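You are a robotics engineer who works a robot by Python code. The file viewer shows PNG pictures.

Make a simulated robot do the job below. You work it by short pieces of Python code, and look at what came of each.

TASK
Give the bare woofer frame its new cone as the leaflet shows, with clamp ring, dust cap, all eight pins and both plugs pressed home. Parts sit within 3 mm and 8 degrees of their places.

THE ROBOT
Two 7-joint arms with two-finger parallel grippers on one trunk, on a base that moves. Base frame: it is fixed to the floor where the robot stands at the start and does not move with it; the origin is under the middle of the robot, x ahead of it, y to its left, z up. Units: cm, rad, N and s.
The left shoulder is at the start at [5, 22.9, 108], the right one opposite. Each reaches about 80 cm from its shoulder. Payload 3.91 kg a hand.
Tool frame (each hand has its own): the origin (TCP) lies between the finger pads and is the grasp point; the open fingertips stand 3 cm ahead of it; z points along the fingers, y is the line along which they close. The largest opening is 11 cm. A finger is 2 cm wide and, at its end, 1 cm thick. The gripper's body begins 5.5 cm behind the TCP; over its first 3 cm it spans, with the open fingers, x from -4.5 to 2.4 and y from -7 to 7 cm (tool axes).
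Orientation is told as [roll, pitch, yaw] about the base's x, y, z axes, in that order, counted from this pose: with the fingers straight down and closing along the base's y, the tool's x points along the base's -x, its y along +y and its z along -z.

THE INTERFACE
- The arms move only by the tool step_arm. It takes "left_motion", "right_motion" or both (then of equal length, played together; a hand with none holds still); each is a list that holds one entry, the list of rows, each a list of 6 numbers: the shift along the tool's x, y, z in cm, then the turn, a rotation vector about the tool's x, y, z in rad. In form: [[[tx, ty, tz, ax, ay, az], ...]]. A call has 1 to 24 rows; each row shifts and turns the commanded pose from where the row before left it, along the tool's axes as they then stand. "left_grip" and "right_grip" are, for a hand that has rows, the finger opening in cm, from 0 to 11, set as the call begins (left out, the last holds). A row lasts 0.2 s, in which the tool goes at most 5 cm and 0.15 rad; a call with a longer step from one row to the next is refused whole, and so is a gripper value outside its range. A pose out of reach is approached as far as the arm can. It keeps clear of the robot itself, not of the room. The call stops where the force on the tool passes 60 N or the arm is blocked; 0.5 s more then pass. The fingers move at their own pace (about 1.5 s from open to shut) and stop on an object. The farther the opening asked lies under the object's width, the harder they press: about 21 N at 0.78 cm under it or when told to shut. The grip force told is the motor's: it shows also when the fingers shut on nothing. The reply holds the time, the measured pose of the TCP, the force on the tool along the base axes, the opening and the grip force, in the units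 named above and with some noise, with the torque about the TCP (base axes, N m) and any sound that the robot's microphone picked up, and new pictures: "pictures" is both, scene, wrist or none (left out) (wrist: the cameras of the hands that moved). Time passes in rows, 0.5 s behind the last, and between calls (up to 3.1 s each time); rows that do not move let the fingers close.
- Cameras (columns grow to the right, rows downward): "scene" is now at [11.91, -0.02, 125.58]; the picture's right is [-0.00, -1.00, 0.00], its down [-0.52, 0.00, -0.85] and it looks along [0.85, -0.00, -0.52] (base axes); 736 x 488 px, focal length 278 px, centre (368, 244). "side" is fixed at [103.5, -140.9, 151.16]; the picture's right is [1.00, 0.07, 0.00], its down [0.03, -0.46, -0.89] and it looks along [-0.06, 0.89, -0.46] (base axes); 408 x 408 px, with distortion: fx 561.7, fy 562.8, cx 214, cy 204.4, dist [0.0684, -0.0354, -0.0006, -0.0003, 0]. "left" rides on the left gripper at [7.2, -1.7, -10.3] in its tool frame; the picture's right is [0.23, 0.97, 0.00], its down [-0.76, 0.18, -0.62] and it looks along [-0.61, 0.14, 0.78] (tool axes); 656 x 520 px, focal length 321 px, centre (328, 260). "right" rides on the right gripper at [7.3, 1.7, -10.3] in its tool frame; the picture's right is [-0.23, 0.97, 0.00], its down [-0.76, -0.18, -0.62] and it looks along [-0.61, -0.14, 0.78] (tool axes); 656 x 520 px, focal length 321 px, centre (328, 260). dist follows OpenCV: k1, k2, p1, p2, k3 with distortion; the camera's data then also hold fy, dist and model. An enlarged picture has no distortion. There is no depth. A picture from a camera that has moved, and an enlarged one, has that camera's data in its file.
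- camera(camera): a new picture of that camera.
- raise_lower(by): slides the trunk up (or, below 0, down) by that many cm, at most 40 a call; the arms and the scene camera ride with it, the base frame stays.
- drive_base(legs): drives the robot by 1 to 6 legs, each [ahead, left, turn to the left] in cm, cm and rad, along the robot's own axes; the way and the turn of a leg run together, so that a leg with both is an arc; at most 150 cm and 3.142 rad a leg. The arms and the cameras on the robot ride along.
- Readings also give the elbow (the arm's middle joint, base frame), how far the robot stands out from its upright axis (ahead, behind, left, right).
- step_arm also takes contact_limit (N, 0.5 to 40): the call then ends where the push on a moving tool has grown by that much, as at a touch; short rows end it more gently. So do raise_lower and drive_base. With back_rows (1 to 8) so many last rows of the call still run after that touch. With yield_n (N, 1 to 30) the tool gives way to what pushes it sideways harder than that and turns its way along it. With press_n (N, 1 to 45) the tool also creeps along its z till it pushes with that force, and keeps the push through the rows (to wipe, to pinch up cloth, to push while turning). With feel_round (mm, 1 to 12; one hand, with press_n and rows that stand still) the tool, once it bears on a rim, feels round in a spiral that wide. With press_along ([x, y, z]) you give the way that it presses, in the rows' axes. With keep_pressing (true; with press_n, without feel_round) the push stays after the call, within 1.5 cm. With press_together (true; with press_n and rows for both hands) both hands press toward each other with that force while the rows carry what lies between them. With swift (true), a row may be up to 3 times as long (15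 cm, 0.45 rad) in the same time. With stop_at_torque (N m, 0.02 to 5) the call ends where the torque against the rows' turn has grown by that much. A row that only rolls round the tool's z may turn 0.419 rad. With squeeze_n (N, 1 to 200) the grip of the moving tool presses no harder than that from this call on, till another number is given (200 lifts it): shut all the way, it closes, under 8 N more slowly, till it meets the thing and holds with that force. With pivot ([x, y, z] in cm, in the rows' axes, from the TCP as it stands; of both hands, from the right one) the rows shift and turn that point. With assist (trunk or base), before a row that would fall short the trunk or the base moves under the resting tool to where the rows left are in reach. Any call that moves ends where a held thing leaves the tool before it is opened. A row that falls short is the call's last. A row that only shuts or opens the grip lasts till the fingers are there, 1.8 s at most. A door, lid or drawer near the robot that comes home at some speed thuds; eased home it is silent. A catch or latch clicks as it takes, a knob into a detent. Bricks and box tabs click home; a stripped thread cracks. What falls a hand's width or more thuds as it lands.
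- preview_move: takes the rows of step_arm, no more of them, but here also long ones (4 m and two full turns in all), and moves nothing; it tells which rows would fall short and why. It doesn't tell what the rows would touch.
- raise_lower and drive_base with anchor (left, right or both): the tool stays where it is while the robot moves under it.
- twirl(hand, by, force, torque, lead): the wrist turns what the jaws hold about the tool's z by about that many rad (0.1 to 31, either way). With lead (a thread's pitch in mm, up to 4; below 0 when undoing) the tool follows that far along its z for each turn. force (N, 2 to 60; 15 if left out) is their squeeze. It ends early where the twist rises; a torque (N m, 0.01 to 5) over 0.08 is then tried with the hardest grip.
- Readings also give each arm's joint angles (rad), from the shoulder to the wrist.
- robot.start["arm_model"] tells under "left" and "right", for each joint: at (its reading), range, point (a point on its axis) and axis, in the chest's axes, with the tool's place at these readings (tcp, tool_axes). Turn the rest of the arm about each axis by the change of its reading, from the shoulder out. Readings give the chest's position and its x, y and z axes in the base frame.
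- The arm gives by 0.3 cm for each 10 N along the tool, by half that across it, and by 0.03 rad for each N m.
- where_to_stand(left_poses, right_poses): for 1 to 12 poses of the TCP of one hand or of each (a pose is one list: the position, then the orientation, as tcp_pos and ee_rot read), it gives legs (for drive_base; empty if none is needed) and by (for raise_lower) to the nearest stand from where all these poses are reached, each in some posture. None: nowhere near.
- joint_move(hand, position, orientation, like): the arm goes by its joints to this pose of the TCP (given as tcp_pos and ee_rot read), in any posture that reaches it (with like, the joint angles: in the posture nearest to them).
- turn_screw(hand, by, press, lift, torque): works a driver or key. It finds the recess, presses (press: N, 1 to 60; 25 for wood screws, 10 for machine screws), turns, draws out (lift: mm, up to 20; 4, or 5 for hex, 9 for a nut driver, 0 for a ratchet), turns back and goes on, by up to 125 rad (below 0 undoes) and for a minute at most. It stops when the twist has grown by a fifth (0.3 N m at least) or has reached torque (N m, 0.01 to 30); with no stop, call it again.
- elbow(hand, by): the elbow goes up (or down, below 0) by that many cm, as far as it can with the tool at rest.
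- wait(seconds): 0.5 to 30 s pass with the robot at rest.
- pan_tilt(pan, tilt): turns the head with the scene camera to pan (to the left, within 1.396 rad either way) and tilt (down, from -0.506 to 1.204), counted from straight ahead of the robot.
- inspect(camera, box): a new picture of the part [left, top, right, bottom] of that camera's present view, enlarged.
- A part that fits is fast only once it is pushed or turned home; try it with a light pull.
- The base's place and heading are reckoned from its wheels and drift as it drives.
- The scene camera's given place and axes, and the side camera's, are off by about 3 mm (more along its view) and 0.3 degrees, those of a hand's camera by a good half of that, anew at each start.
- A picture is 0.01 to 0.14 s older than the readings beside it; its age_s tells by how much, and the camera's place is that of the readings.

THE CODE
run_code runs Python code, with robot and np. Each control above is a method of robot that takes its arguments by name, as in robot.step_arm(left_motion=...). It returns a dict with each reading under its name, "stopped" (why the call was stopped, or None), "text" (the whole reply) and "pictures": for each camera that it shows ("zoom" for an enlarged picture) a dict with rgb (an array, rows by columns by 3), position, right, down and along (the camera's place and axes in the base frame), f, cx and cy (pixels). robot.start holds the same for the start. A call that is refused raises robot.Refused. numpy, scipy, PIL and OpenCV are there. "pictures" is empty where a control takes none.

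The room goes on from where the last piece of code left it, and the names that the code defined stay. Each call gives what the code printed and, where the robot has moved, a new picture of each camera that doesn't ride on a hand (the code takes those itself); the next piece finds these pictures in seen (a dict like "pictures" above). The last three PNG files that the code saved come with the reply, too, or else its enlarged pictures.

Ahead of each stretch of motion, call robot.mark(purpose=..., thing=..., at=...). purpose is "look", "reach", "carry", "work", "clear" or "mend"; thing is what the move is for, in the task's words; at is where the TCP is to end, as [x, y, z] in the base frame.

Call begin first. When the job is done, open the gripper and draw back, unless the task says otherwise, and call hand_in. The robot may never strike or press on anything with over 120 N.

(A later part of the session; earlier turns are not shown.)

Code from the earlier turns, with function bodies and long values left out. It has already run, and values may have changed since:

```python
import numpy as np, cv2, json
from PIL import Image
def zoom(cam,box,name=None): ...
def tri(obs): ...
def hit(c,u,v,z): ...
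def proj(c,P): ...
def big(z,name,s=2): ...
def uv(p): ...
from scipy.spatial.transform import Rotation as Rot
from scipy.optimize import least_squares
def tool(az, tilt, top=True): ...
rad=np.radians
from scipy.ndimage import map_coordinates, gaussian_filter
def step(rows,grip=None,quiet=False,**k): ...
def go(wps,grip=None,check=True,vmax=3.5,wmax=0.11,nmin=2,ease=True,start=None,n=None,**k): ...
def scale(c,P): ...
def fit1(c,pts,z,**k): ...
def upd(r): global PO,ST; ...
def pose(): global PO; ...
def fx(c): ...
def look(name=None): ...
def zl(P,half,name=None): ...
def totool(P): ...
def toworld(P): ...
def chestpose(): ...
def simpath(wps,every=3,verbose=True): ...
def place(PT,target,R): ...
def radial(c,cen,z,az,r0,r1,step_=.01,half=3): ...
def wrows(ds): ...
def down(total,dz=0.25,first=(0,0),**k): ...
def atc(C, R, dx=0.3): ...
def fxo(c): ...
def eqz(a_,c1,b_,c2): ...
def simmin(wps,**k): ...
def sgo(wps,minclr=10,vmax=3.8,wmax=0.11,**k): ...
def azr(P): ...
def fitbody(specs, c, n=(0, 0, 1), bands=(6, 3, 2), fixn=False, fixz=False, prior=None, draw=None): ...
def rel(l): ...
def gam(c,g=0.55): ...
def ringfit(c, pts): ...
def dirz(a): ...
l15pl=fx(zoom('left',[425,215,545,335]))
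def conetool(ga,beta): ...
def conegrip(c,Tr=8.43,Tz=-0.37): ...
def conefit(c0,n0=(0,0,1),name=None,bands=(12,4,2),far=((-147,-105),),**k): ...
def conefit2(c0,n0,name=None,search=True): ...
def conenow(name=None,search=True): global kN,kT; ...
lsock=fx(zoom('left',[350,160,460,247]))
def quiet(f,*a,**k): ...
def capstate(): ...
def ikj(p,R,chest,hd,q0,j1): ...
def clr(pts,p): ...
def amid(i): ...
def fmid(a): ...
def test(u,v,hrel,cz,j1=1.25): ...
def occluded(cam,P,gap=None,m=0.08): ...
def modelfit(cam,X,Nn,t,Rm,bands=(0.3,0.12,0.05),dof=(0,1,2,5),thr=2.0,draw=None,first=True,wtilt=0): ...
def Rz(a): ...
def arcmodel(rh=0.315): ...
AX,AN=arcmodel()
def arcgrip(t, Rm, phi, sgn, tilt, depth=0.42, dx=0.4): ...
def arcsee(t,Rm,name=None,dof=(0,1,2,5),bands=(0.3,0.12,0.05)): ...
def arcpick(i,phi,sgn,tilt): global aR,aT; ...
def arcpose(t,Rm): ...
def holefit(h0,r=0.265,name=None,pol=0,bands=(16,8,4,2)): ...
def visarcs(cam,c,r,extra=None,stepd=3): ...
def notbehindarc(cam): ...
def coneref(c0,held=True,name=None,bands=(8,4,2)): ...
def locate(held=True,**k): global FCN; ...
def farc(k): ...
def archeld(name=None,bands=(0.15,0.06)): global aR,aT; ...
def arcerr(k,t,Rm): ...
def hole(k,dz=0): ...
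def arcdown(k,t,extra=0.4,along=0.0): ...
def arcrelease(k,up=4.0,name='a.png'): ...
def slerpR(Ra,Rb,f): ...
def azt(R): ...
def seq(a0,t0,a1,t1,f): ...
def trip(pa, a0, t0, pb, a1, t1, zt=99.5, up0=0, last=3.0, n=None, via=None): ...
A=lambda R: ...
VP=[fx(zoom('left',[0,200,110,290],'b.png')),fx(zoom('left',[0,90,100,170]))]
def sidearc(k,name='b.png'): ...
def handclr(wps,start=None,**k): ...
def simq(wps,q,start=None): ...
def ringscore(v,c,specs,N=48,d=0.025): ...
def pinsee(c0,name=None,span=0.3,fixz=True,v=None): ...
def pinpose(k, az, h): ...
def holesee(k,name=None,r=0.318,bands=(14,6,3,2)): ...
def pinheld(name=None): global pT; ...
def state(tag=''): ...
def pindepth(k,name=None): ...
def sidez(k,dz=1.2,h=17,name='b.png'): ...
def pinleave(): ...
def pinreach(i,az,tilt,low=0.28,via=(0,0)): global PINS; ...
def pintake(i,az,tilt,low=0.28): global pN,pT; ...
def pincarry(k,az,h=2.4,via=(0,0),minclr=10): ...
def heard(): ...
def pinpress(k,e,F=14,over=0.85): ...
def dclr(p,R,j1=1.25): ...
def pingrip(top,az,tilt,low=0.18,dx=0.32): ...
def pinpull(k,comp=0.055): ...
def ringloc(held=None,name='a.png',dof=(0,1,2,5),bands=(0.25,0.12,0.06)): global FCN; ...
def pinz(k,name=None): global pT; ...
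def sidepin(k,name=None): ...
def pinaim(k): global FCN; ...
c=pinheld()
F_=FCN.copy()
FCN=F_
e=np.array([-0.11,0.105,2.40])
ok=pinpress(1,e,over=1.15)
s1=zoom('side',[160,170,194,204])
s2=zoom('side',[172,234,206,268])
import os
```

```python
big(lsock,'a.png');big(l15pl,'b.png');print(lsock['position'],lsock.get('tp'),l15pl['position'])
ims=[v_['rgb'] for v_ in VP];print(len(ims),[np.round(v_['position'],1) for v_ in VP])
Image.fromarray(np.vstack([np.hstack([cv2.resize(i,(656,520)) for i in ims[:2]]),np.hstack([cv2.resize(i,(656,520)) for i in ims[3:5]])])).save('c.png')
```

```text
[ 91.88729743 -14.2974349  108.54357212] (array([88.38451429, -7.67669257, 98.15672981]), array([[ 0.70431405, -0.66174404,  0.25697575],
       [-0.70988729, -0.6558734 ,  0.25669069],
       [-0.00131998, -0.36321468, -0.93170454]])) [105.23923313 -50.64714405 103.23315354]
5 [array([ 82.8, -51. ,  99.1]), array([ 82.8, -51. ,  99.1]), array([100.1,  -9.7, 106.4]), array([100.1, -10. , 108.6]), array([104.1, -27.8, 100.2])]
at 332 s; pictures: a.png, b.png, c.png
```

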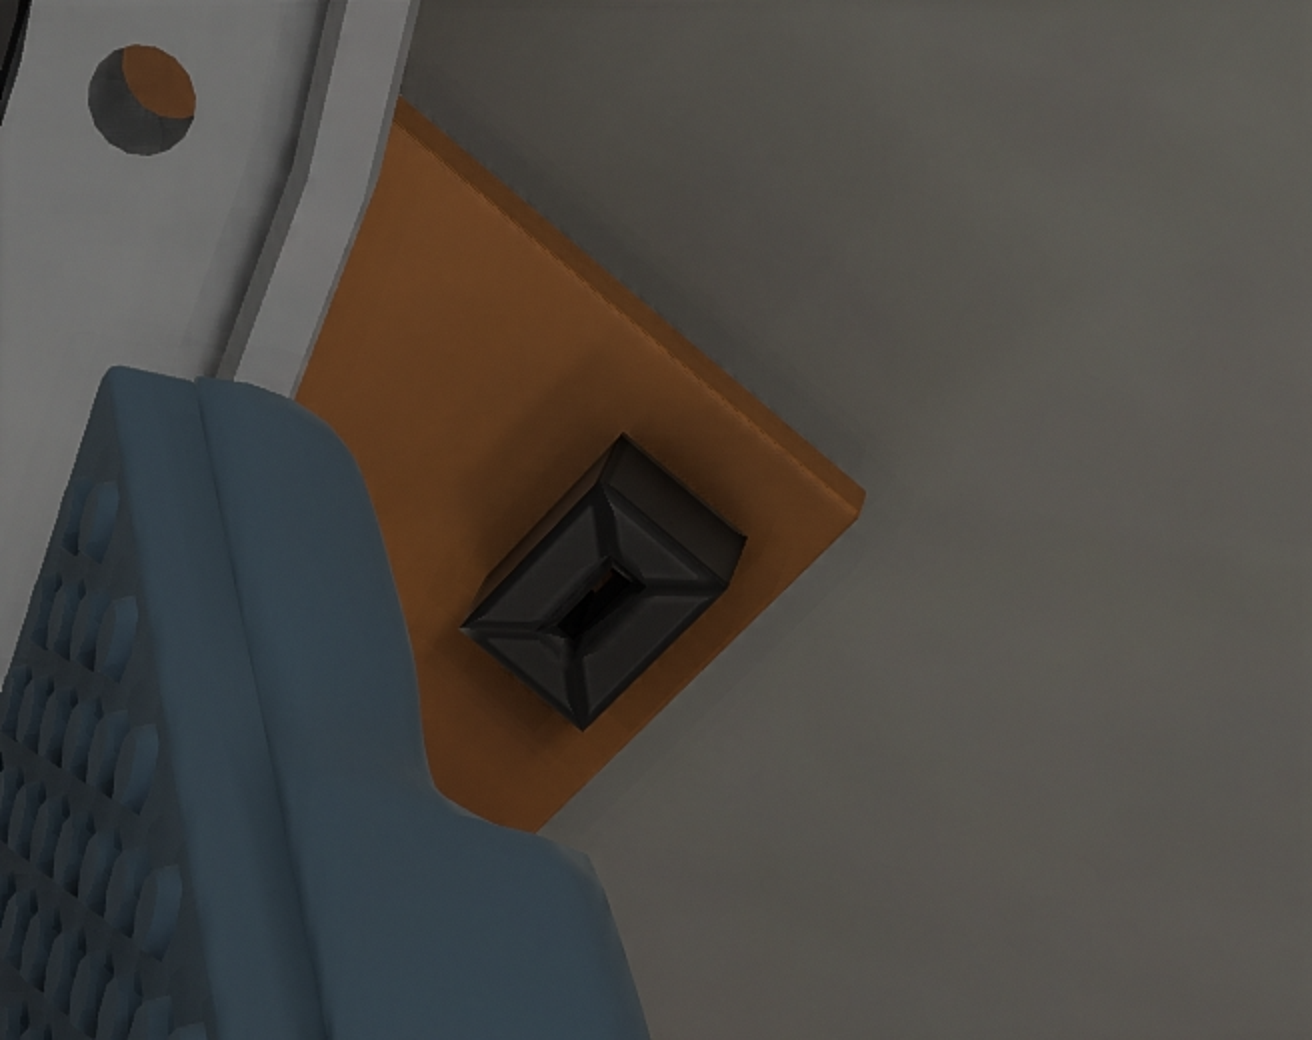

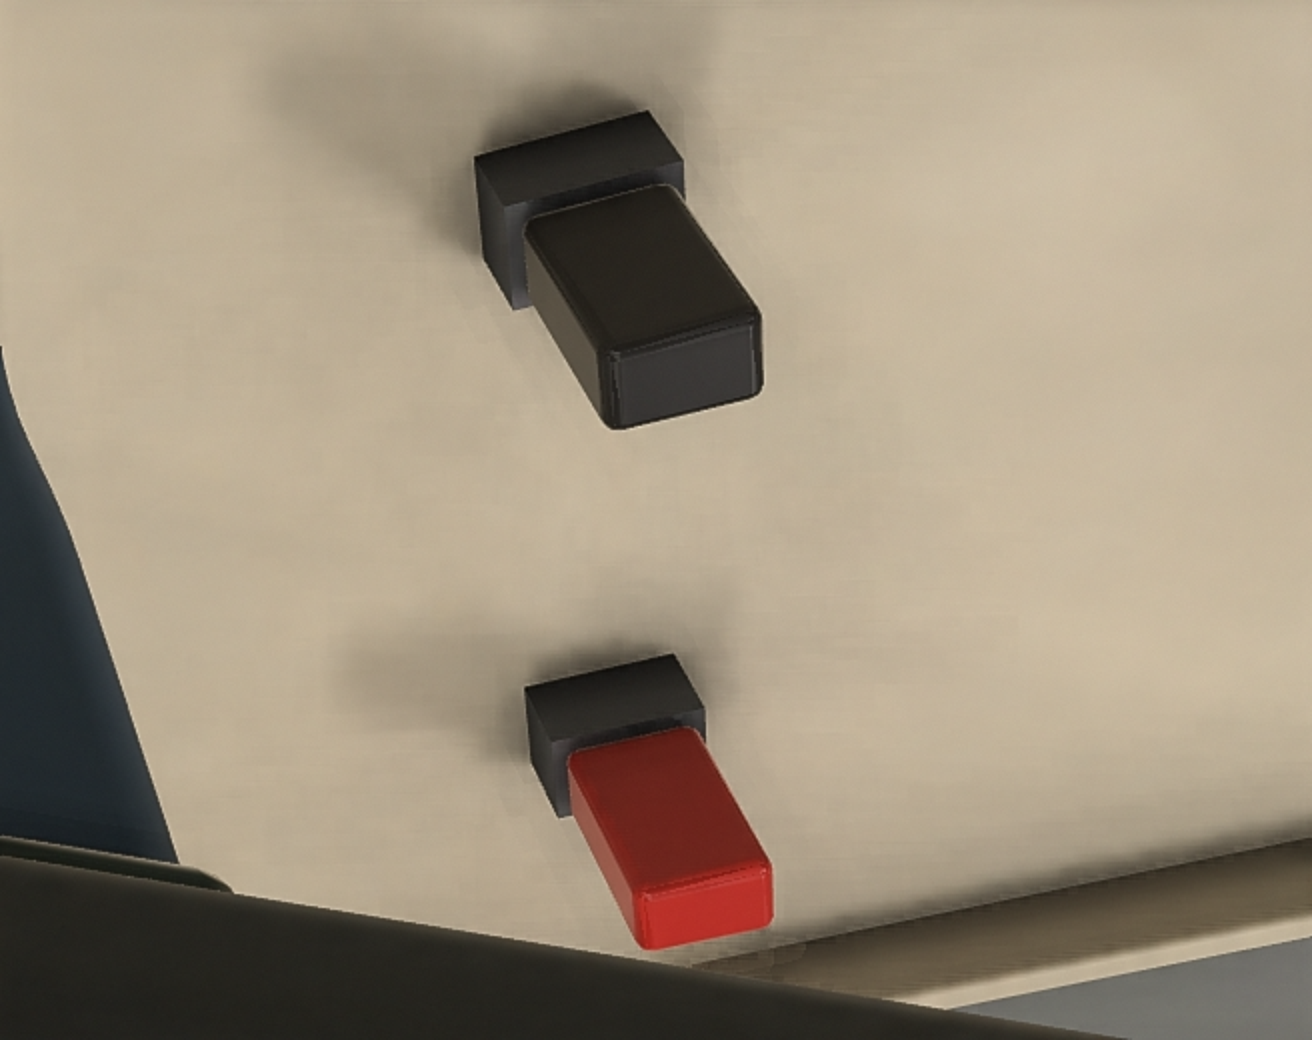

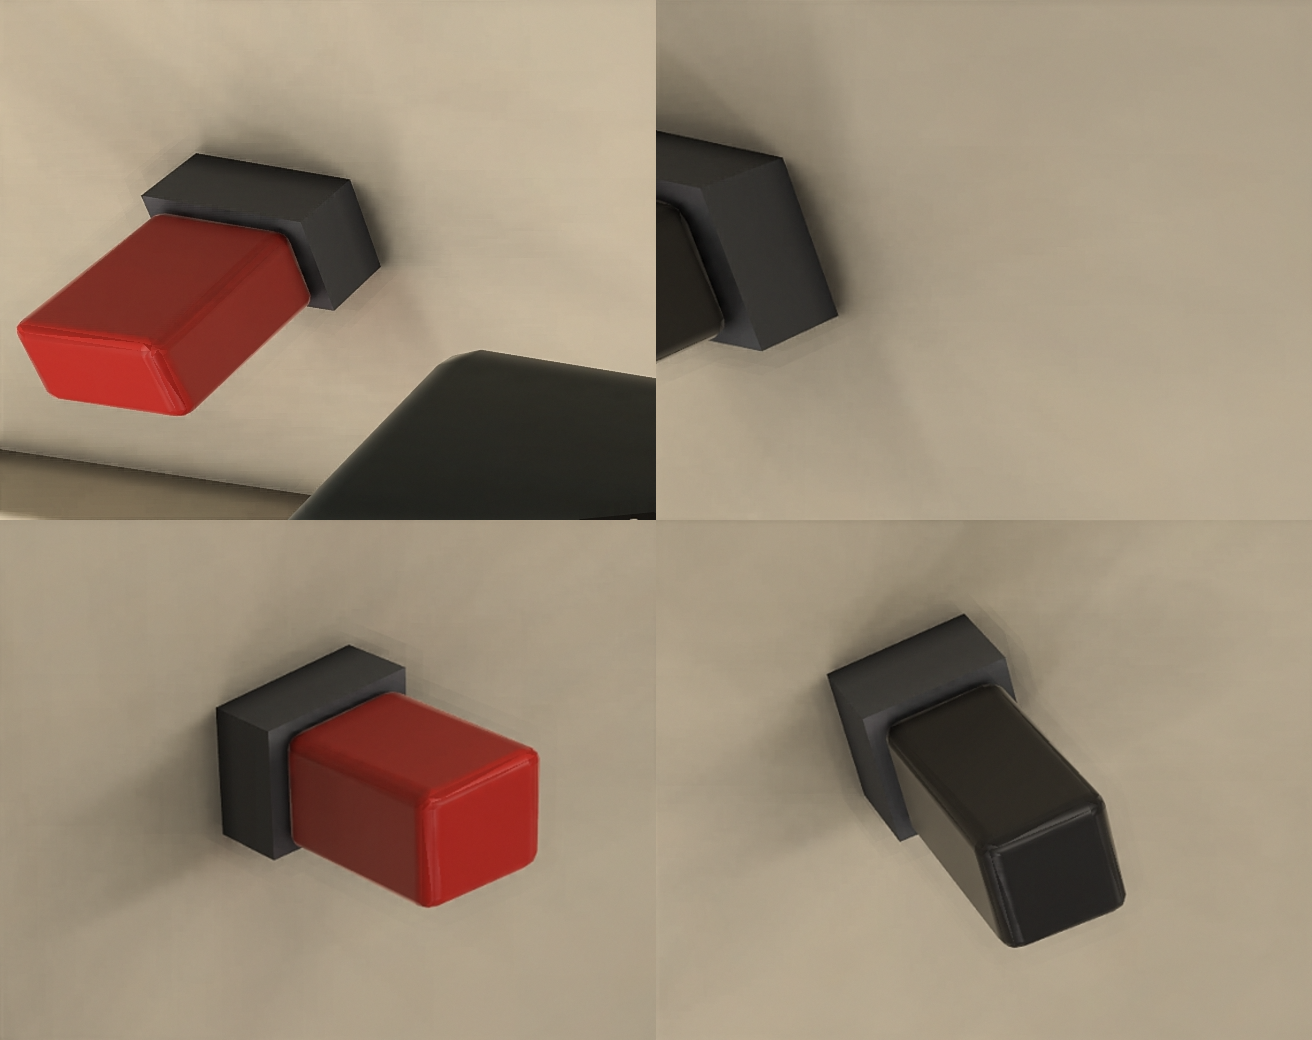

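```python
def sidecal(s_):
    d=dict(s_);d['position']=np.array(s_['position'])+[0.72,0,-0.22];return d
S1_,S2_=sidecal(s1),sidecal(s2)
print('black socket top corners')
for a,b in [((600,484),(444,402)),((729,584),(358,415)),((582,730),(323,372)),((461,628),(408,358))]:
    P,e_=tri([(lsock,a[0]/2,a[1]/2),(S1_,b[0]/2,b[1]/2)]);print(P,e_)
print('bottom',[tri([(lsock,a[0]/2,a[1]/2),(S1_,b[0]/2,b[1]/2)]) for a,b in [((623,434),(445,463)),((746,538),(361,477))]])
for z_ in (86.9,87.0,87.1): print(z_,[hit(lsock,a/2,b/2,z_).round(2) for a,b in [(600,484),(729,584),(582,730),(461,628)]])
print('red',[hit(S1_,a/2,b/2,87.0).round(2) for a,b in [(356,286),(272,299),(237,255),(320,242)]])
print('rim outer',[np.linalg.norm((hit(lsock,a/2,b/2,91.1)-FCN)[:2]).round(2) for a,b in [(405,0),(357,200),(292,395)]],[np.linalg.norm((hit(lsock,a/2,b/2,90.6)-FCN)[:2]).round(2) for a,b in [(417,0),(368,200)]])
print('red stand',[hit(VP[3],a,b,83.3).round(2) for a,b in [(268,211),(405,147),(274,340)]],[hit(VP[3],a,b,82.42).round(2) for a,b in [(216,187),(349,125),(223,314)]])
print('black stand',[hit(VP[4],a,b,83.3).round(2) for a,b in [(208,197),(349,137),(245,321)]],[hit(VP[4],a,b,82.42).round(2) for a,b in [(171,154),(308,94),(208,272)]])
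print('red top',tri([(VP[3],484,308),(VP[0],103,372),(S2_,293/2,128/2)]),'black top',tri([(VP[4],400,358),(S2_,532/2,500/2)]))
```

```text
black socket top corners
[85.62 -7.26 86.92] [0.05, 0.05]
[84.74 -7.71 86.94] [0.03, 0.03]
[84.18 -6.5  86.88] [0.04, 0.04]
[85.07 -6.09 86.88] [0.05, 0.05]
bottom [(array([85.62, -7.28, 86.17]), [0.04, 0.04]), (array([84.74, -7.69, 86.17]), [0.04, 0.04])]
86.9 [array([85.56, -7.25, 86.9 ]), array([84.7, -7.7, 86.9]), array([84.14, -6.5 , 86.9 ]), array([85.03, -6.09, 86.9 ])]
87.0 [array([85.59, -7.28, 87.  ]), array([84.73, -7.73, 87.  ]), array([84.18, -6.53, 87.  ]), array([85.06, -6.13, 87.  ])]
87.1 [array([85.62, -7.32, 87.1 ]), array([84.76, -7.76, 87.1 ]), array([84.21, -6.57, 87.1 ]), array([85.09, -6.17, 87.1 ])]
red [array([84.34, -4.52, 87.  ]), array([83.44, -4.93, 87.  ]), array([82.89, -3.79, 87.  ]), array([83.78, -3.38, 87.  ])]
rim outer [np.float64(11.25), np.float64(11.28), np.float64(11.32)] [np.float64(11.23), np.float64(11.27)]
red stand [array([ 90.2 , -30.39,  83.3 ]), array([ 90.68, -31.47,  83.3 ]), array([ 88.83, -31.  ,  83.3 ])] [array([ 90.17, -30.46,  82.42]), array([ 90.65, -31.55,  82.42]), array([ 88.79, -31.07,  82.42])]
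black stand [array([ 93.08, -36.74,  83.3 ]), array([ 93.55, -37.82,  83.3 ]), array([ 91.7 , -37.35,  83.3 ])] [array([ 93.  , -36.78,  82.42]), array([ 93.49, -37.87,  82.42]), array([ 91.67, -37.38,  82.42])]
red top (array([ 89.82, -31.24,  85.19]), [0.05, 0.09, 0.12]) black top (array([ 92.75, -37.6 ,  85.22]), [0.13, 0.13])
at 332 s; pictures: none, as the robot has not moved
```

```python
from scipy.spatial import ConvexHull
SG=np.array([[a,b,c] for a in(-1,1) for b in(-1,1) for c in(-1,1)],float)
def silh(cam,t,Rm,half,rr,ids=None,n=9):
    C=t+(SG*(np.array(half)-rr))@Rm.T
    if ids is None:
        hv=ConvexHull(proj(cam,C)).vertices;ids=[(hv[i],hv[(i+1)%len(hv)],s_) for i in range(len(hv)) for s_ in np.linspace(.1,.9,n)]
    I=np.array([a for a,b,s_ in ids]);J=np.array([b for a,b,s_ in ids]);S=np.array([s_ for a,b,s_ in ids])[:,None]
    P=C[I]+S*(C[J]-C[I]);m=np.cross(C[J]-C[I],P-np.array(cam['position']));m/=np.linalg.norm(m,axis=1)[:,None];m*=np.sign(np.sum(m*(P-t),1))[:,None]
    return P+rr*m,m,ids
def boxfit(cams,t,Rm,half,rr,dof=(0,1,5),bands=(0.25,0.1,0.05),dims=False,draw=None,mask=None,thr=1.5,n=9):
    t=np.array(t,float);half=np.array(half,float);imgs=[gaussian_filter(c_['rgb'].astype(float),(.8,.8,0)) for c_ in cams]
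    for b in bands:
        D=[]
        for cam,img in zip(cams,imgs):
            P,m,ids=silh(cam,t,Rm,half,rr,n=n);p=proj(cam,P);H,Wd=img.shape[:2]
            tt=proj(cam,P+.01*np.cross(m,P-np.array(cam['position']))/20)-p;tt/=np.linalg.norm(tt,axis=1)[:,None];nn=np.stack([tt[:,1],-tt[:,0]],1);nn*=np.sign(np.sum(nn*(proj(cam,P+.01*m)-p),1))[:,None]
            vis=~occluded(cam,P+b*m,m=0.02)&~occluded(cam,P,m=0.02) if 'tp' in cam else np.ones(len(P),bool)
            if mask is not None: vis&=mask(cam,P)
            keep=[];E=[]
            for i in np.where(vis)[0]:
                bp=max(2.5,b*scale(cam,P[i]));s_=np.arange(-bp,bp+.01,.25);q=p[i]+s_[:,None]*nn[i]
                if q.min()<2 or q[:,0].max()>Wd-3 or q[:,1].max()>H-3: continue
                v_=np.stack([map_coordinates(img[...,k],[q[:,1]-.5,q[:,0]-.5],order=1) for k in range(3)],1)
                g=np.convolve(np.linalg.norm(np.gradient(v_,.25,axis=0),axis=1)/1.732,[1/9,2/9,3/9,2/9,1/9],'same');j=int(np.argmax(g))
                if j<2 or j>len(s_)-3 or g[j]<thr: continue
                keep.append(i);E.append(p[i]+s_[j]*nn[i])
            if keep: D.append((cam,[ids[i] for i in keep],np.array(E),nn[keep],np.array([scale(cam,x) for x in P[keep]])))
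        def ap(x):
            z=np.zeros(6);z[list(dof)]=x[:len(dof)];return t+z[:3],Rot.from_rotvec(z[3:]).as_matrix()@Rm,half+(x[len(dof):] if dims else 0)
        def f(x):
            t1,R1,h1=ap(x);return np.concatenate([np.sum((proj(cam,silh(cam,t1,R1,h1,rr,ids)[0])-E)*nn,1)/sc for cam,ids,E,nn,sc in D])
        s_=least_squares(f,np.zeros(len(dof)+3*dims),loss='cauchy',f_scale=max(0.01,b/8));t,Rm,half=ap(s_.x)
    if draw:
        ims=[]
        for cam,ids,E,nn,sc in D:
            im=cv2.resize(cam['rgb'],None,fx=2,fy=2,interpolation=cv2.INTER_CUBIC).copy()
            for q in proj(cam,silh(cam,t,Rm,half,rr,n=25)[0]): cv2.circle(im,(int(q[0]*2),int(q[1]*2)),1,(0,255,0),-1)
            for q in E: cv2.circle(im,(int(q[0]*2),int(q[1]*2)),3,(0,255,255),-1)
            ims.append(im if len(D)==1 else cv2.resize(im,(984,780)))
        Image.fromarray(np.hstack(ims)).save(draw)
    print('  box',t.round(3),'az',np.degrees(np.arctan2(Rm[1,0],Rm[0,0])).round(1),'up',Rm[:,2].round(3),'size',(2*half).round(2),'n',[len(d[1]) for d in D],'med',np.median(abs(s_.fun)).round(4));return t,Rm,half
PH=np.array([.65,.5,1.0]);PRR=0.12
for v_ in VP: v_['gap']=2.9
tR,RR_,h=boxfit([VP[0],VP[3]],[89.8,-31.25,84.22],Rz(rad(24)),PH,PRR,dof=(0,1,2,5),bands=(.25,.12,.06),dims=True,draw='a.png')
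tB,RB_,h=boxfit([VP[4]],[92.72,-37.6,84.22],Rz(rad(24)),PH,PRR,dof=(0,1,5),bands=(.25,.12,.06),draw='b.png')
lsock['gap']=1.5
SH=np.array([.665,.49,.375])
tK,RK,h=boxfit([lsock],[84.87,-6.89,86.53],Rz(rad(114.7)),SH,0.01,dof=(0,1,5),bands=(.12,.06),dims=False,draw='c.png')
```

```text
box [ 89.749 -31.254  84.277] az 24.4 up [0. 0. 1.] size [1.26 0.97 2.  ] n [9, 54] med 0.0019
  box [ 92.561 -37.628  84.22 ] az 26.1 up [0. 0. 1.] size [1.3 1.  2. ] n [54] med 0.0098
  box [84.851 -6.891 86.53 ] az 115.3 up [0. 0. 1.] size [1.33 0.98 0.75] n [54] med 0.0089
at 332 s; pictures: a.png, b.png, c.png
```

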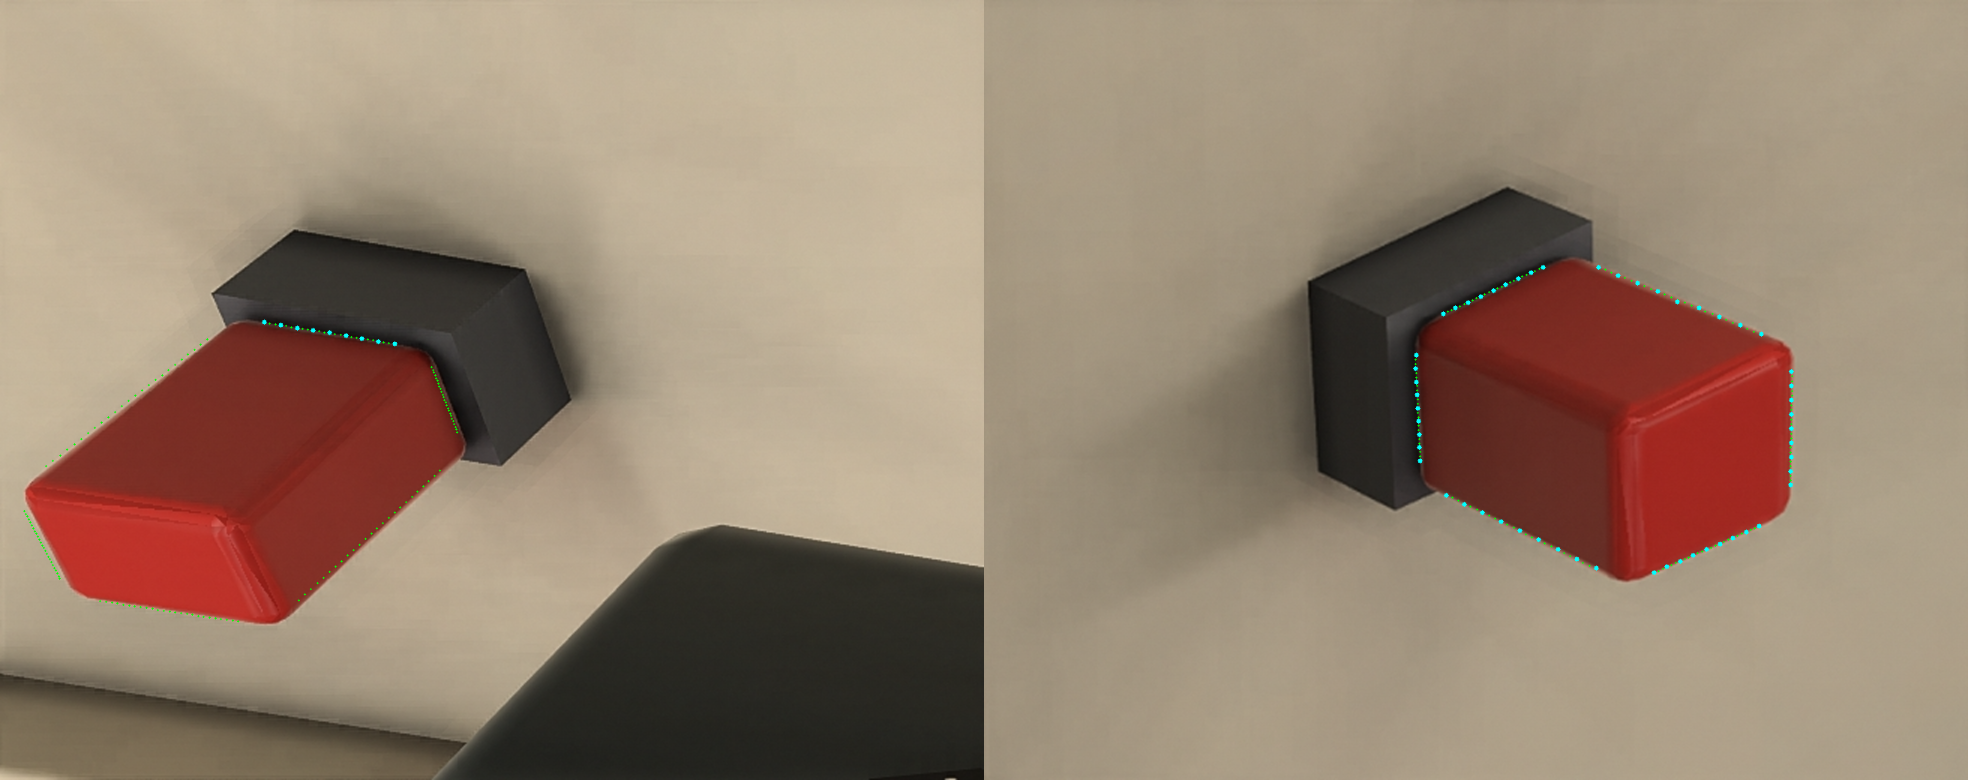

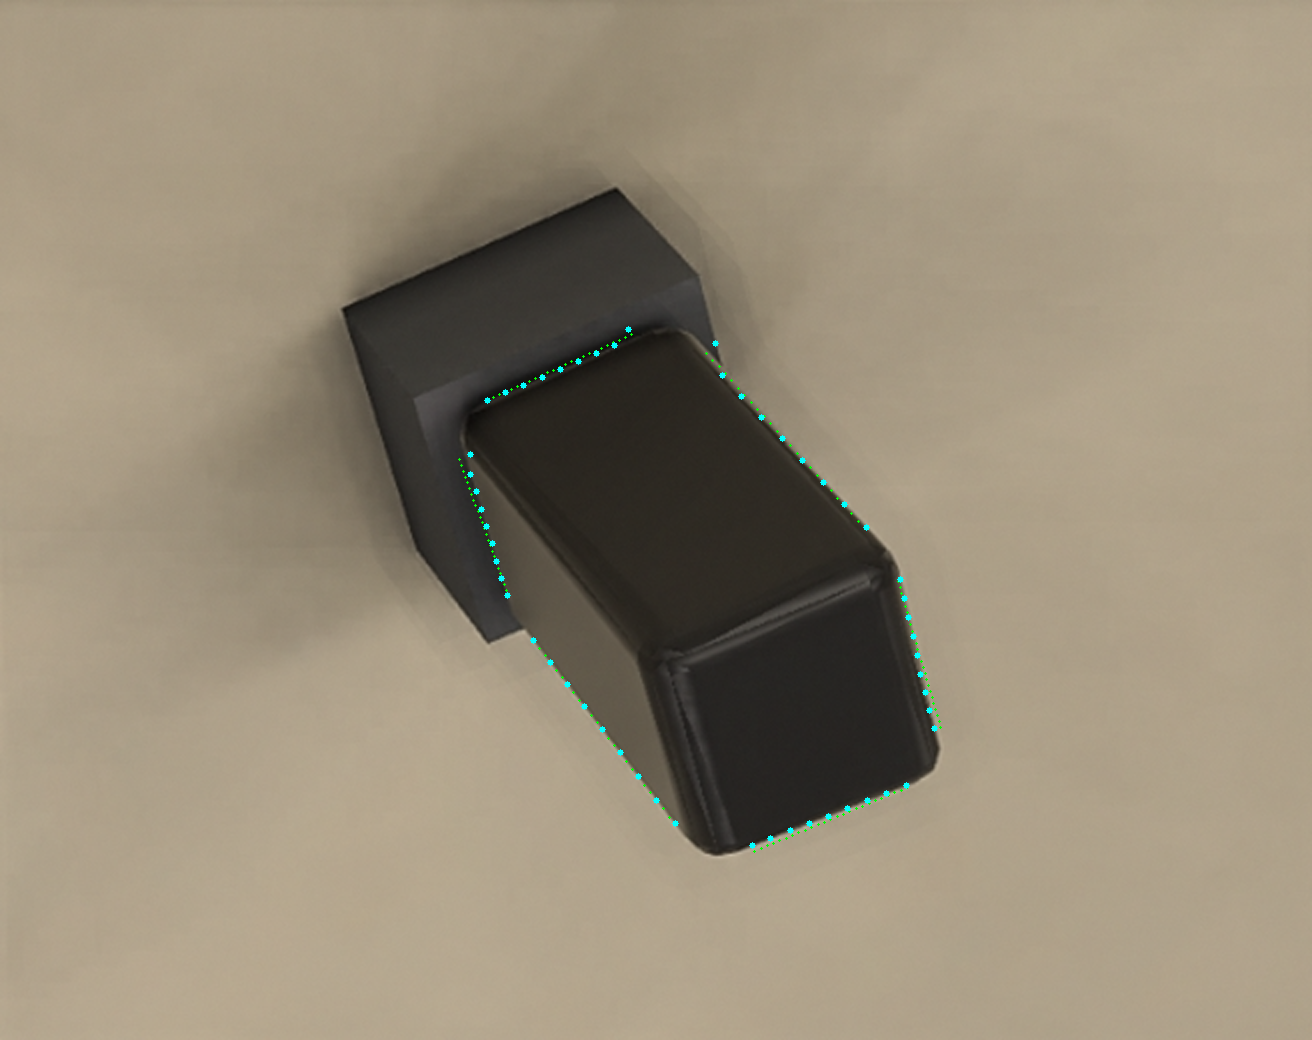

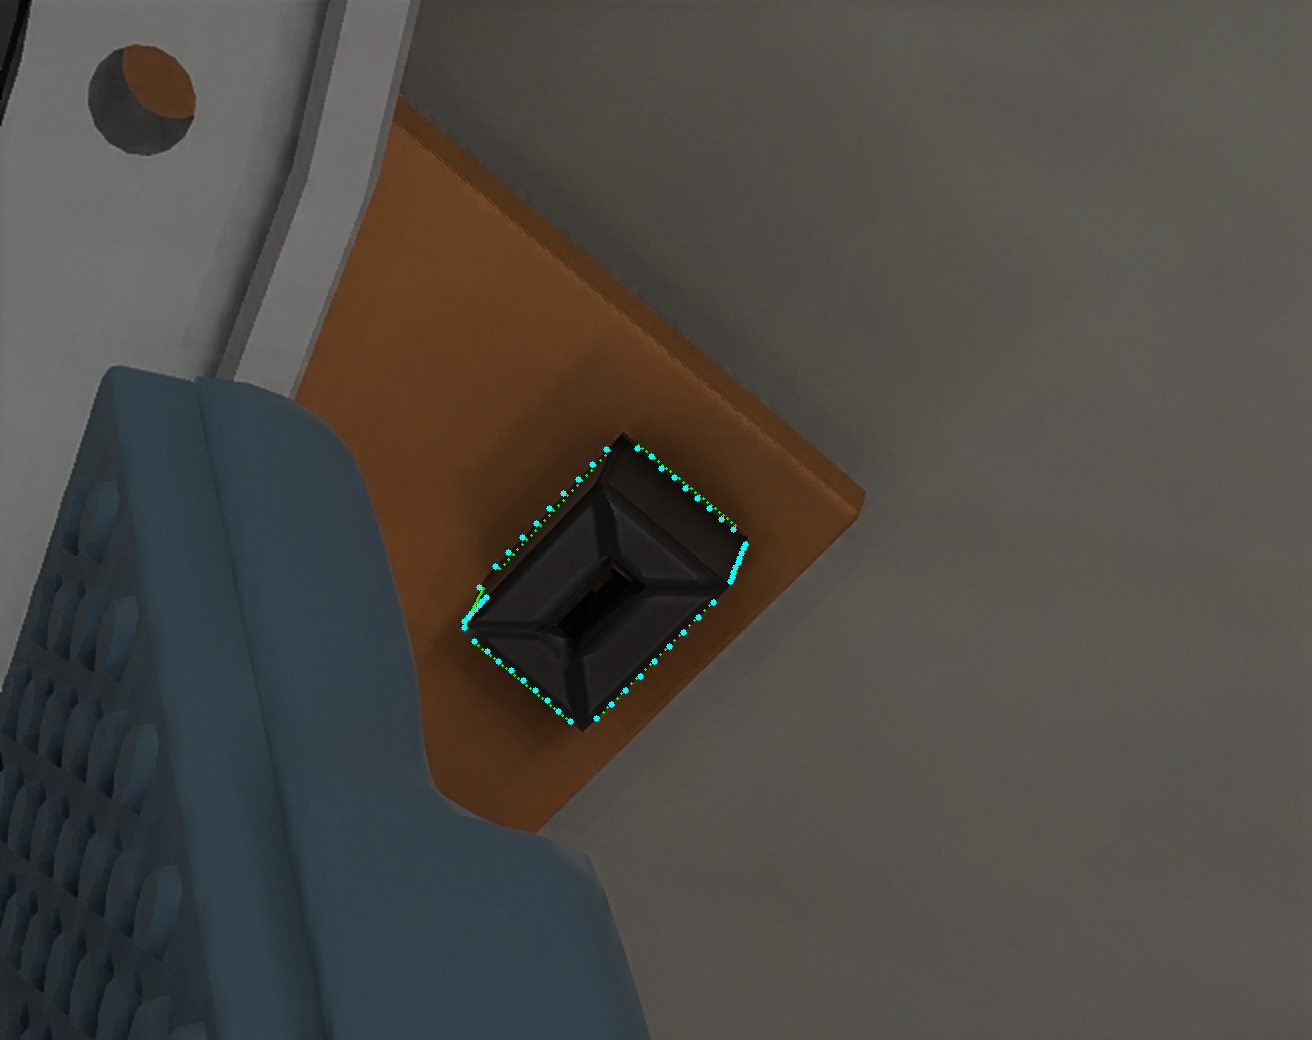

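```python
PH=np.array([.63,.485,1.0])
PLG={'red':(np.array([89.75,-31.25,84.27]),Rz(rad(24.4))),'black':(np.array([92.6,-37.62,84.27]),Rz(rad(24.4)))}
BA=rad(114.75);SK={'black':np.array([84.86,-6.89,86.53])};SK['red']=SK['black']+3.2*dirz(BA)
def pluggrip(t,Rm,low=0.6):
    R=tool(np.arctan2(Rm[1,0],Rm[0,0])-np.pi/2,0);return t+[0,0,-1+low+3],R
p0,R0=pose();a0,t0=azt(R0);pg,Rg=pluggrip(*PLG['red'])
Rs=tool(BA-rad(270),0);ps=SK['red']+[0,0,.375+.6+3]
w1=[(np.array([99,-3,98.6]),seq(a0,t0,A(Rg),0,.25)),(np.array([94,-18,97.5]),seq(a0,t0,A(Rg),0,.62)),(pg+[.5,1.5,5.5],seq(a0,t0,A(Rg),0,.96)),(pg+[0,0,3],Rg)]
w2=[(pg,Rg),(pg+[0,0,3],Rg),(np.array([88.8,-26,95.5]),seq(A(Rg),0,A(Rs),0,.2)),(np.array([86.3,-15,98.8]),seq(A(Rg),0,A(Rs),0,.6)),(ps+[.3,-1.5,7.8],seq(A(Rg),0,A(Rs),0,.97)),(ps+[0,0,5.5],Rs),(ps,Rs)]
simpath(w1+w2,every=2);handclr(w1+w2);print(np.degrees(A(Rs)),ps,uv(ps))
```

```text
0 e=0.00 [ 0.99  1.64 -1.67  0.97 -1.01  0.48 -0.15] elb [ 62. -21. 128.] wr [ 89. -23. 114.] d=55.9 clr=17.0
2 e=0.00 [ 0.99  1.7  -1.59  1.15 -1.18  0.56 -0.11] elb [ 61. -20. 129.] wr [ 87. -26. 115.] d=53.3 clr=17.5
4 e=0.00 [ 1.    1.72 -1.53  1.31 -1.29  0.66 -0.1 ] elb [ 61. -20. 129.] wr [ 86. -30. 116.] d=50.9 clr=17.7
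6 e=0.00 [ 1.    1.71 -1.48  1.44 -1.41  0.76 -0.08] elb [ 61. -20. 129.] wr [ 84. -34. 116.] d=48.4 clr=17.5
8 e=0.00 [ 1.01  1.66 -1.44  1.54 -1.49  0.87 -0.08] elb [ 62. -21. 129.] wr [ 83. -39. 116.] d=46.5 clr=17.0
10 e=0.00 [ 1.03  1.58 -1.42  1.61 -1.57  0.99 -0.09] elb [ 63. -23. 127.] wr [ 81. -44. 116.] d=45.2 clr=16.3
12 e=0.00 [ 1.04  1.46 -1.42  1.64 -1.66  1.08 -0.1 ] elb [ 65. -26. 125.] wr [ 79. -50. 114.] d=44.5 clr=15.1
14 e=0.00 [ 1.04  1.33 -1.45  1.62 -1.72  1.15 -0.14] elb [ 66. -29. 123.] wr [ 77. -54. 112.] d=45.0 clr=13.4
16 e=0.00 [ 0.98  1.19 -1.5   1.51 -1.77  1.08 -0.17] elb [ 67. -32. 121.] wr [ 76. -57. 106.] d=47.2 clr=10.9
18 e=0.00 [ 1.04  1.27 -1.47  1.6  -1.75  1.17 -0.24] elb [ 67. -30. 122.] wr [ 76. -56. 110.] d=45.3 clr=12.6
20 e=0.00 [ 1.06  1.41 -1.45  1.7  -1.7   1.21 -0.48] elb [ 66. -27. 125.] wr [ 77. -53. 114.] d=43.3 clr=14.2
22 e=0.00 [ 1.07  1.52 -1.44  1.75 -1.67  1.21 -0.73] elb [ 64. -24. 126.] wr [ 77. -49. 116.] d=42.3 clr=15.2
24 e=0.00 [ 1.07  1.62 -1.44  1.78 -1.63  1.2  -0.99] elb [ 63. -22. 128.] wr [ 77. -46. 117.] d=41.6 clr=15.9
26 e=0.00 [ 1.06  1.71 -1.46  1.79 -1.59  1.18 -1.26] elb [ 61. -20. 129.] wr [ 78. -42. 118.] d=41.3 clr=16.3
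28 e=0.00 [ 1.06  1.78 -1.49  1.78 -1.55  1.14 -1.54] elb [ 60. -19. 130.] wr [ 78. -39. 118.] d=41.5 clr=16.5
30 e=0.00 [ 1.05  1.85 -1.52  1.77 -1.52  1.1  -1.82] elb [ 58. -17. 131.] wr [ 78. -36. 118.] d=41.8 clr=16.6
32 e=0.00 [ 1.05  1.9  -1.57  1.74 -1.48  1.06 -2.1 ] elb [ 57. -17. 132.] wr [ 78. -33. 118.] d=42.5 clr=16.5
34 e=0.00 [ 1.05  1.92 -1.65  1.67 -1.43  1.   -2.37] elb [ 57. -16. 132.] wr [ 78. -29. 116.] d=43.8 clr=15.7
36 e=0.00 [ 1.03  1.82 -1.78  1.58 -1.41  0.84 -2.41] elb [ 59. -18. 131.] wr [ 78. -29. 111.] d=45.7 clr=13.3
37 e=0.00 [ 1.02  1.79 -1.81  1.56 -1.4   0.8  -2.41] elb [ 59. -18. 130.] wr [ 78. -29. 110.] d=46.2 clr=12.8
max err 0.0 min clr 10.9 rows 38
  hand clearance: leaflet 7.0, drivers 11.5, deepest u 100.5
-155.25 [83.52028884 -3.98394184 90.505     ] [ 78.46 -28.91  90.5 ]
at 332 s; pictures: none, as the robot has not moved
```

```python
robot.mark(purpose='reach',thing='red plug',at=list(pg))
sgo(w1,vmax=3.8,wmax=.12)
def plugsee(t,Rm,name=None,dof=(0,1,5),bands=(.25,.12,.06),mask=None):
    v=zl(t,1.7);t,Rm,_=boxfit([v],t,Rm,PH,PRR,dof=dof,bands=bands,draw=name,mask=mask);return t,Rm
PLG['red']=plugsee(*PLG['red'],name='a.png');plugsee(*PLG['red'],dof=(0,1,2,3,4,5),bands=(.08,.05));look('l.png')
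```

```text
sim err 0.00 clr 11.9 dmax 55.8 rows 15 q [ 1.02  1.23 -1.48  1.57 -1.76  1.14 -0.16]
t 335.5 stop None tcp [89.67, -31.27, 89.84] [-0.005, -0.001, 1.995] F [0.4, 0.0, 0.0] gap 2.86 0.0 
   q [0.981, 1.236, -1.436, 1.58, -1.782, 1.152, -0.152] elb [ 66.73 -31.23 121.38] chest [30.87, -42.95, 127.97]
   >> ["left joints allow a turn about the tool's z of: [2.793, -3.142]", 'stops so far: 1']
  box [ 89.636 -31.227  84.27 ] az 24.4 up [0. 0. 1.] size [1.26 0.97 2.  ] n [53] med 0.0056
  box [ 89.69  -31.276  84.413] az 24.1 up [-0.008 -0.01   1.   ] size [1.26 0.97 2.  ] n [53] med 0.002
at 335 s; pictures: scene, side, a.png, l.png
```

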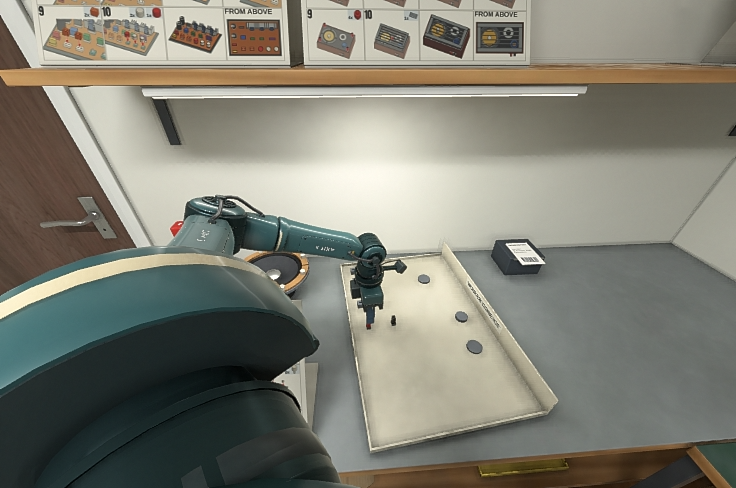

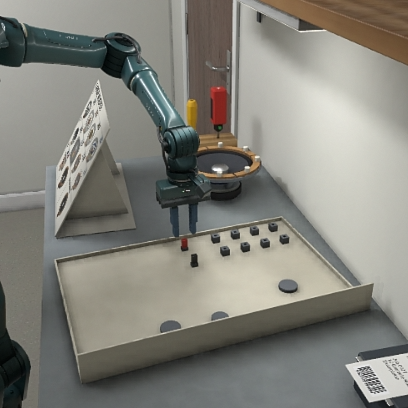

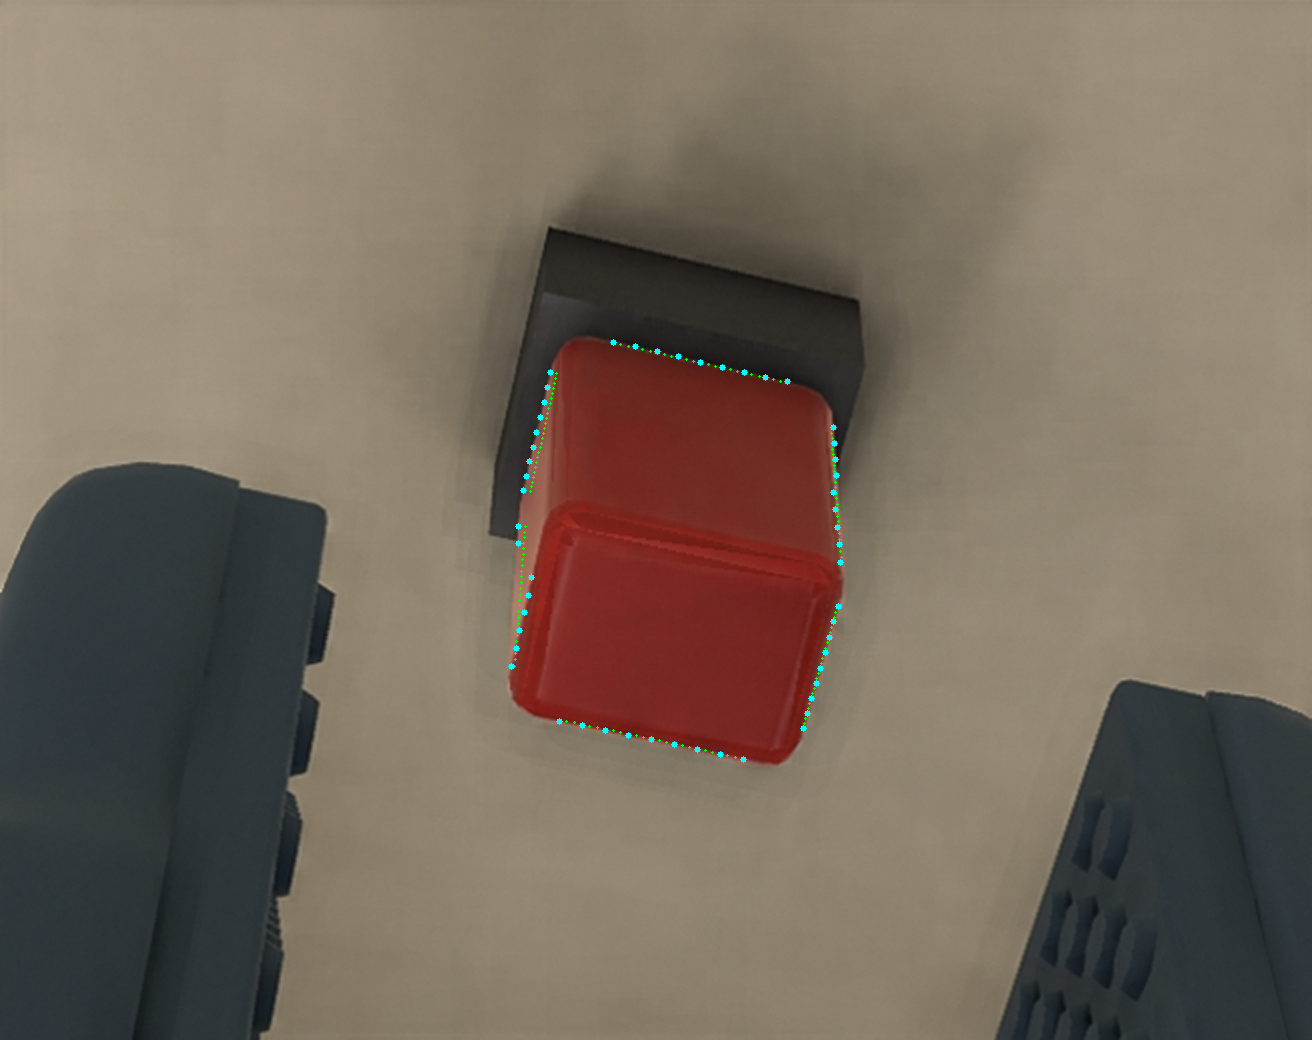

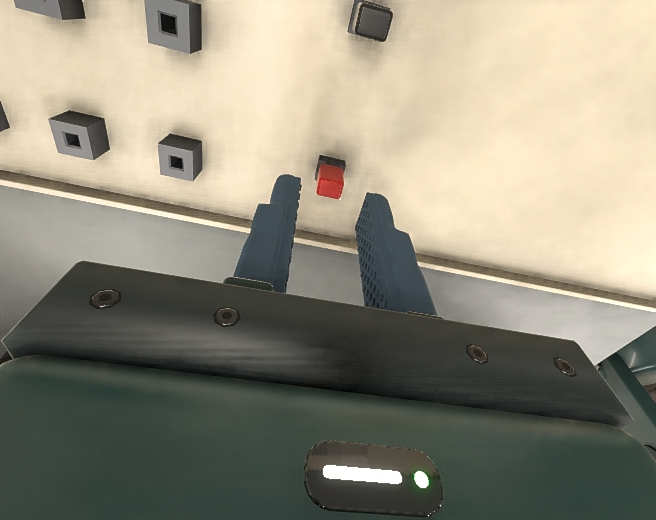

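```python
PH=np.array([.64,.49,1.0])
def plugtake(col):
    global gT,gR
    t,Rm=plugsee(*PLG[col]);pg,Rg=pluggrip(t,Rm);pg=pg+0.025*Rg[:,1]
    assert simmin([(pg,Rg)])[1]>9.5
    go([(pg,Rg)],vmax=1.2,quiet=True)
    t,Rm=plugsee(t,Rm);t2,Rm2=plugsee(t,Rm,'b.png',dof=(0,1,2,5),bands=(.08,.05));print('  before grip in tool',totool(t).round(3),totool(t2).round(3));assert abs(totool(t)[1])<.2
    t=(t+t2)/2
    step([[0]*6],grip=0,quiet=True);state('grip')
    p,R=pose();gT=totool(t);gT[1]=-0.025;gR=np.array([[0,1,0],[1,0,0],[0,0,-1.]])*np.array([np.sign((R.T@Rm)[1,0]),np.sign((R.T@Rm)[0,1]),1])
    return plugheld('a.png')
def plugheld(name=None):
    # the fingers fix the plug's place across and its turn; its place along the pads and its lean are measured
    global gT
    p,R=pose();v=zl(toworld(gT),1.7);vt=dict(v)
    vt.update(position=R.T@(v['position']-p),right=R.T@v['right'],down=R.T@v['down'],along=R.T@v['along'],tp=(np.zeros(3),np.eye(3)))
    t,Rm,_=boxfit([vt],gT,gR,PH,PRR,dof=(0,4),bands=(.12,.06,.04),draw=name,n=15)
    print('  plug in tool',t.round(3),'lean about the closing line, deg',np.degrees(np.arcsin(Rm[0,2])).round(1));return t,Rm
gt,gr=plugtake('red');print(gT,gR,np.linalg.det(gR))
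```

```text
box [ 89.648 -31.224  84.27 ] az 24.4 up [0. 0. 1.] size [1.28 0.98 2.  ] n [53] med 0.0057
  sim err 0.00 clr 10.7 dmax 47.2 rows 2 q [ 0.94  1.19 -1.46  1.51 -1.79  1.08 -0.17]
  box [ 89.764 -31.231  84.27 ] az 24.7 up [0. 0. 1.] size [1.28 0.98 2.  ] n [54] med 0.0052
  box [ 89.758 -31.225  84.251] az 24.4 up [0. 0. 1.] size [1.28 0.98 2.  ] n [54] med 0.0049
  before grip in tool [-0.006 -0.031  2.564] [-0.014 -0.029  2.582]
grip t 337.3 stop  F [-0.2, 0.9, -0.4] gap 1.2 []
  box [-0.022 -0.025  2.567] az -90.0 up [ 0.005  0.    -1.   ] size [1.28 0.98 2.  ] n [27] med 0.0016
  plug in tool [-0.022 -0.025  2.567] lean about the closing line, deg 0.3
[-0.0158914  -0.025       2.56730017] [[-0. -1.  0.]
 [-1. -0.  0.]
 [-0. -0. -1.]] 1.0
at 337 s; pictures: scene, side, b.png, a.png
```

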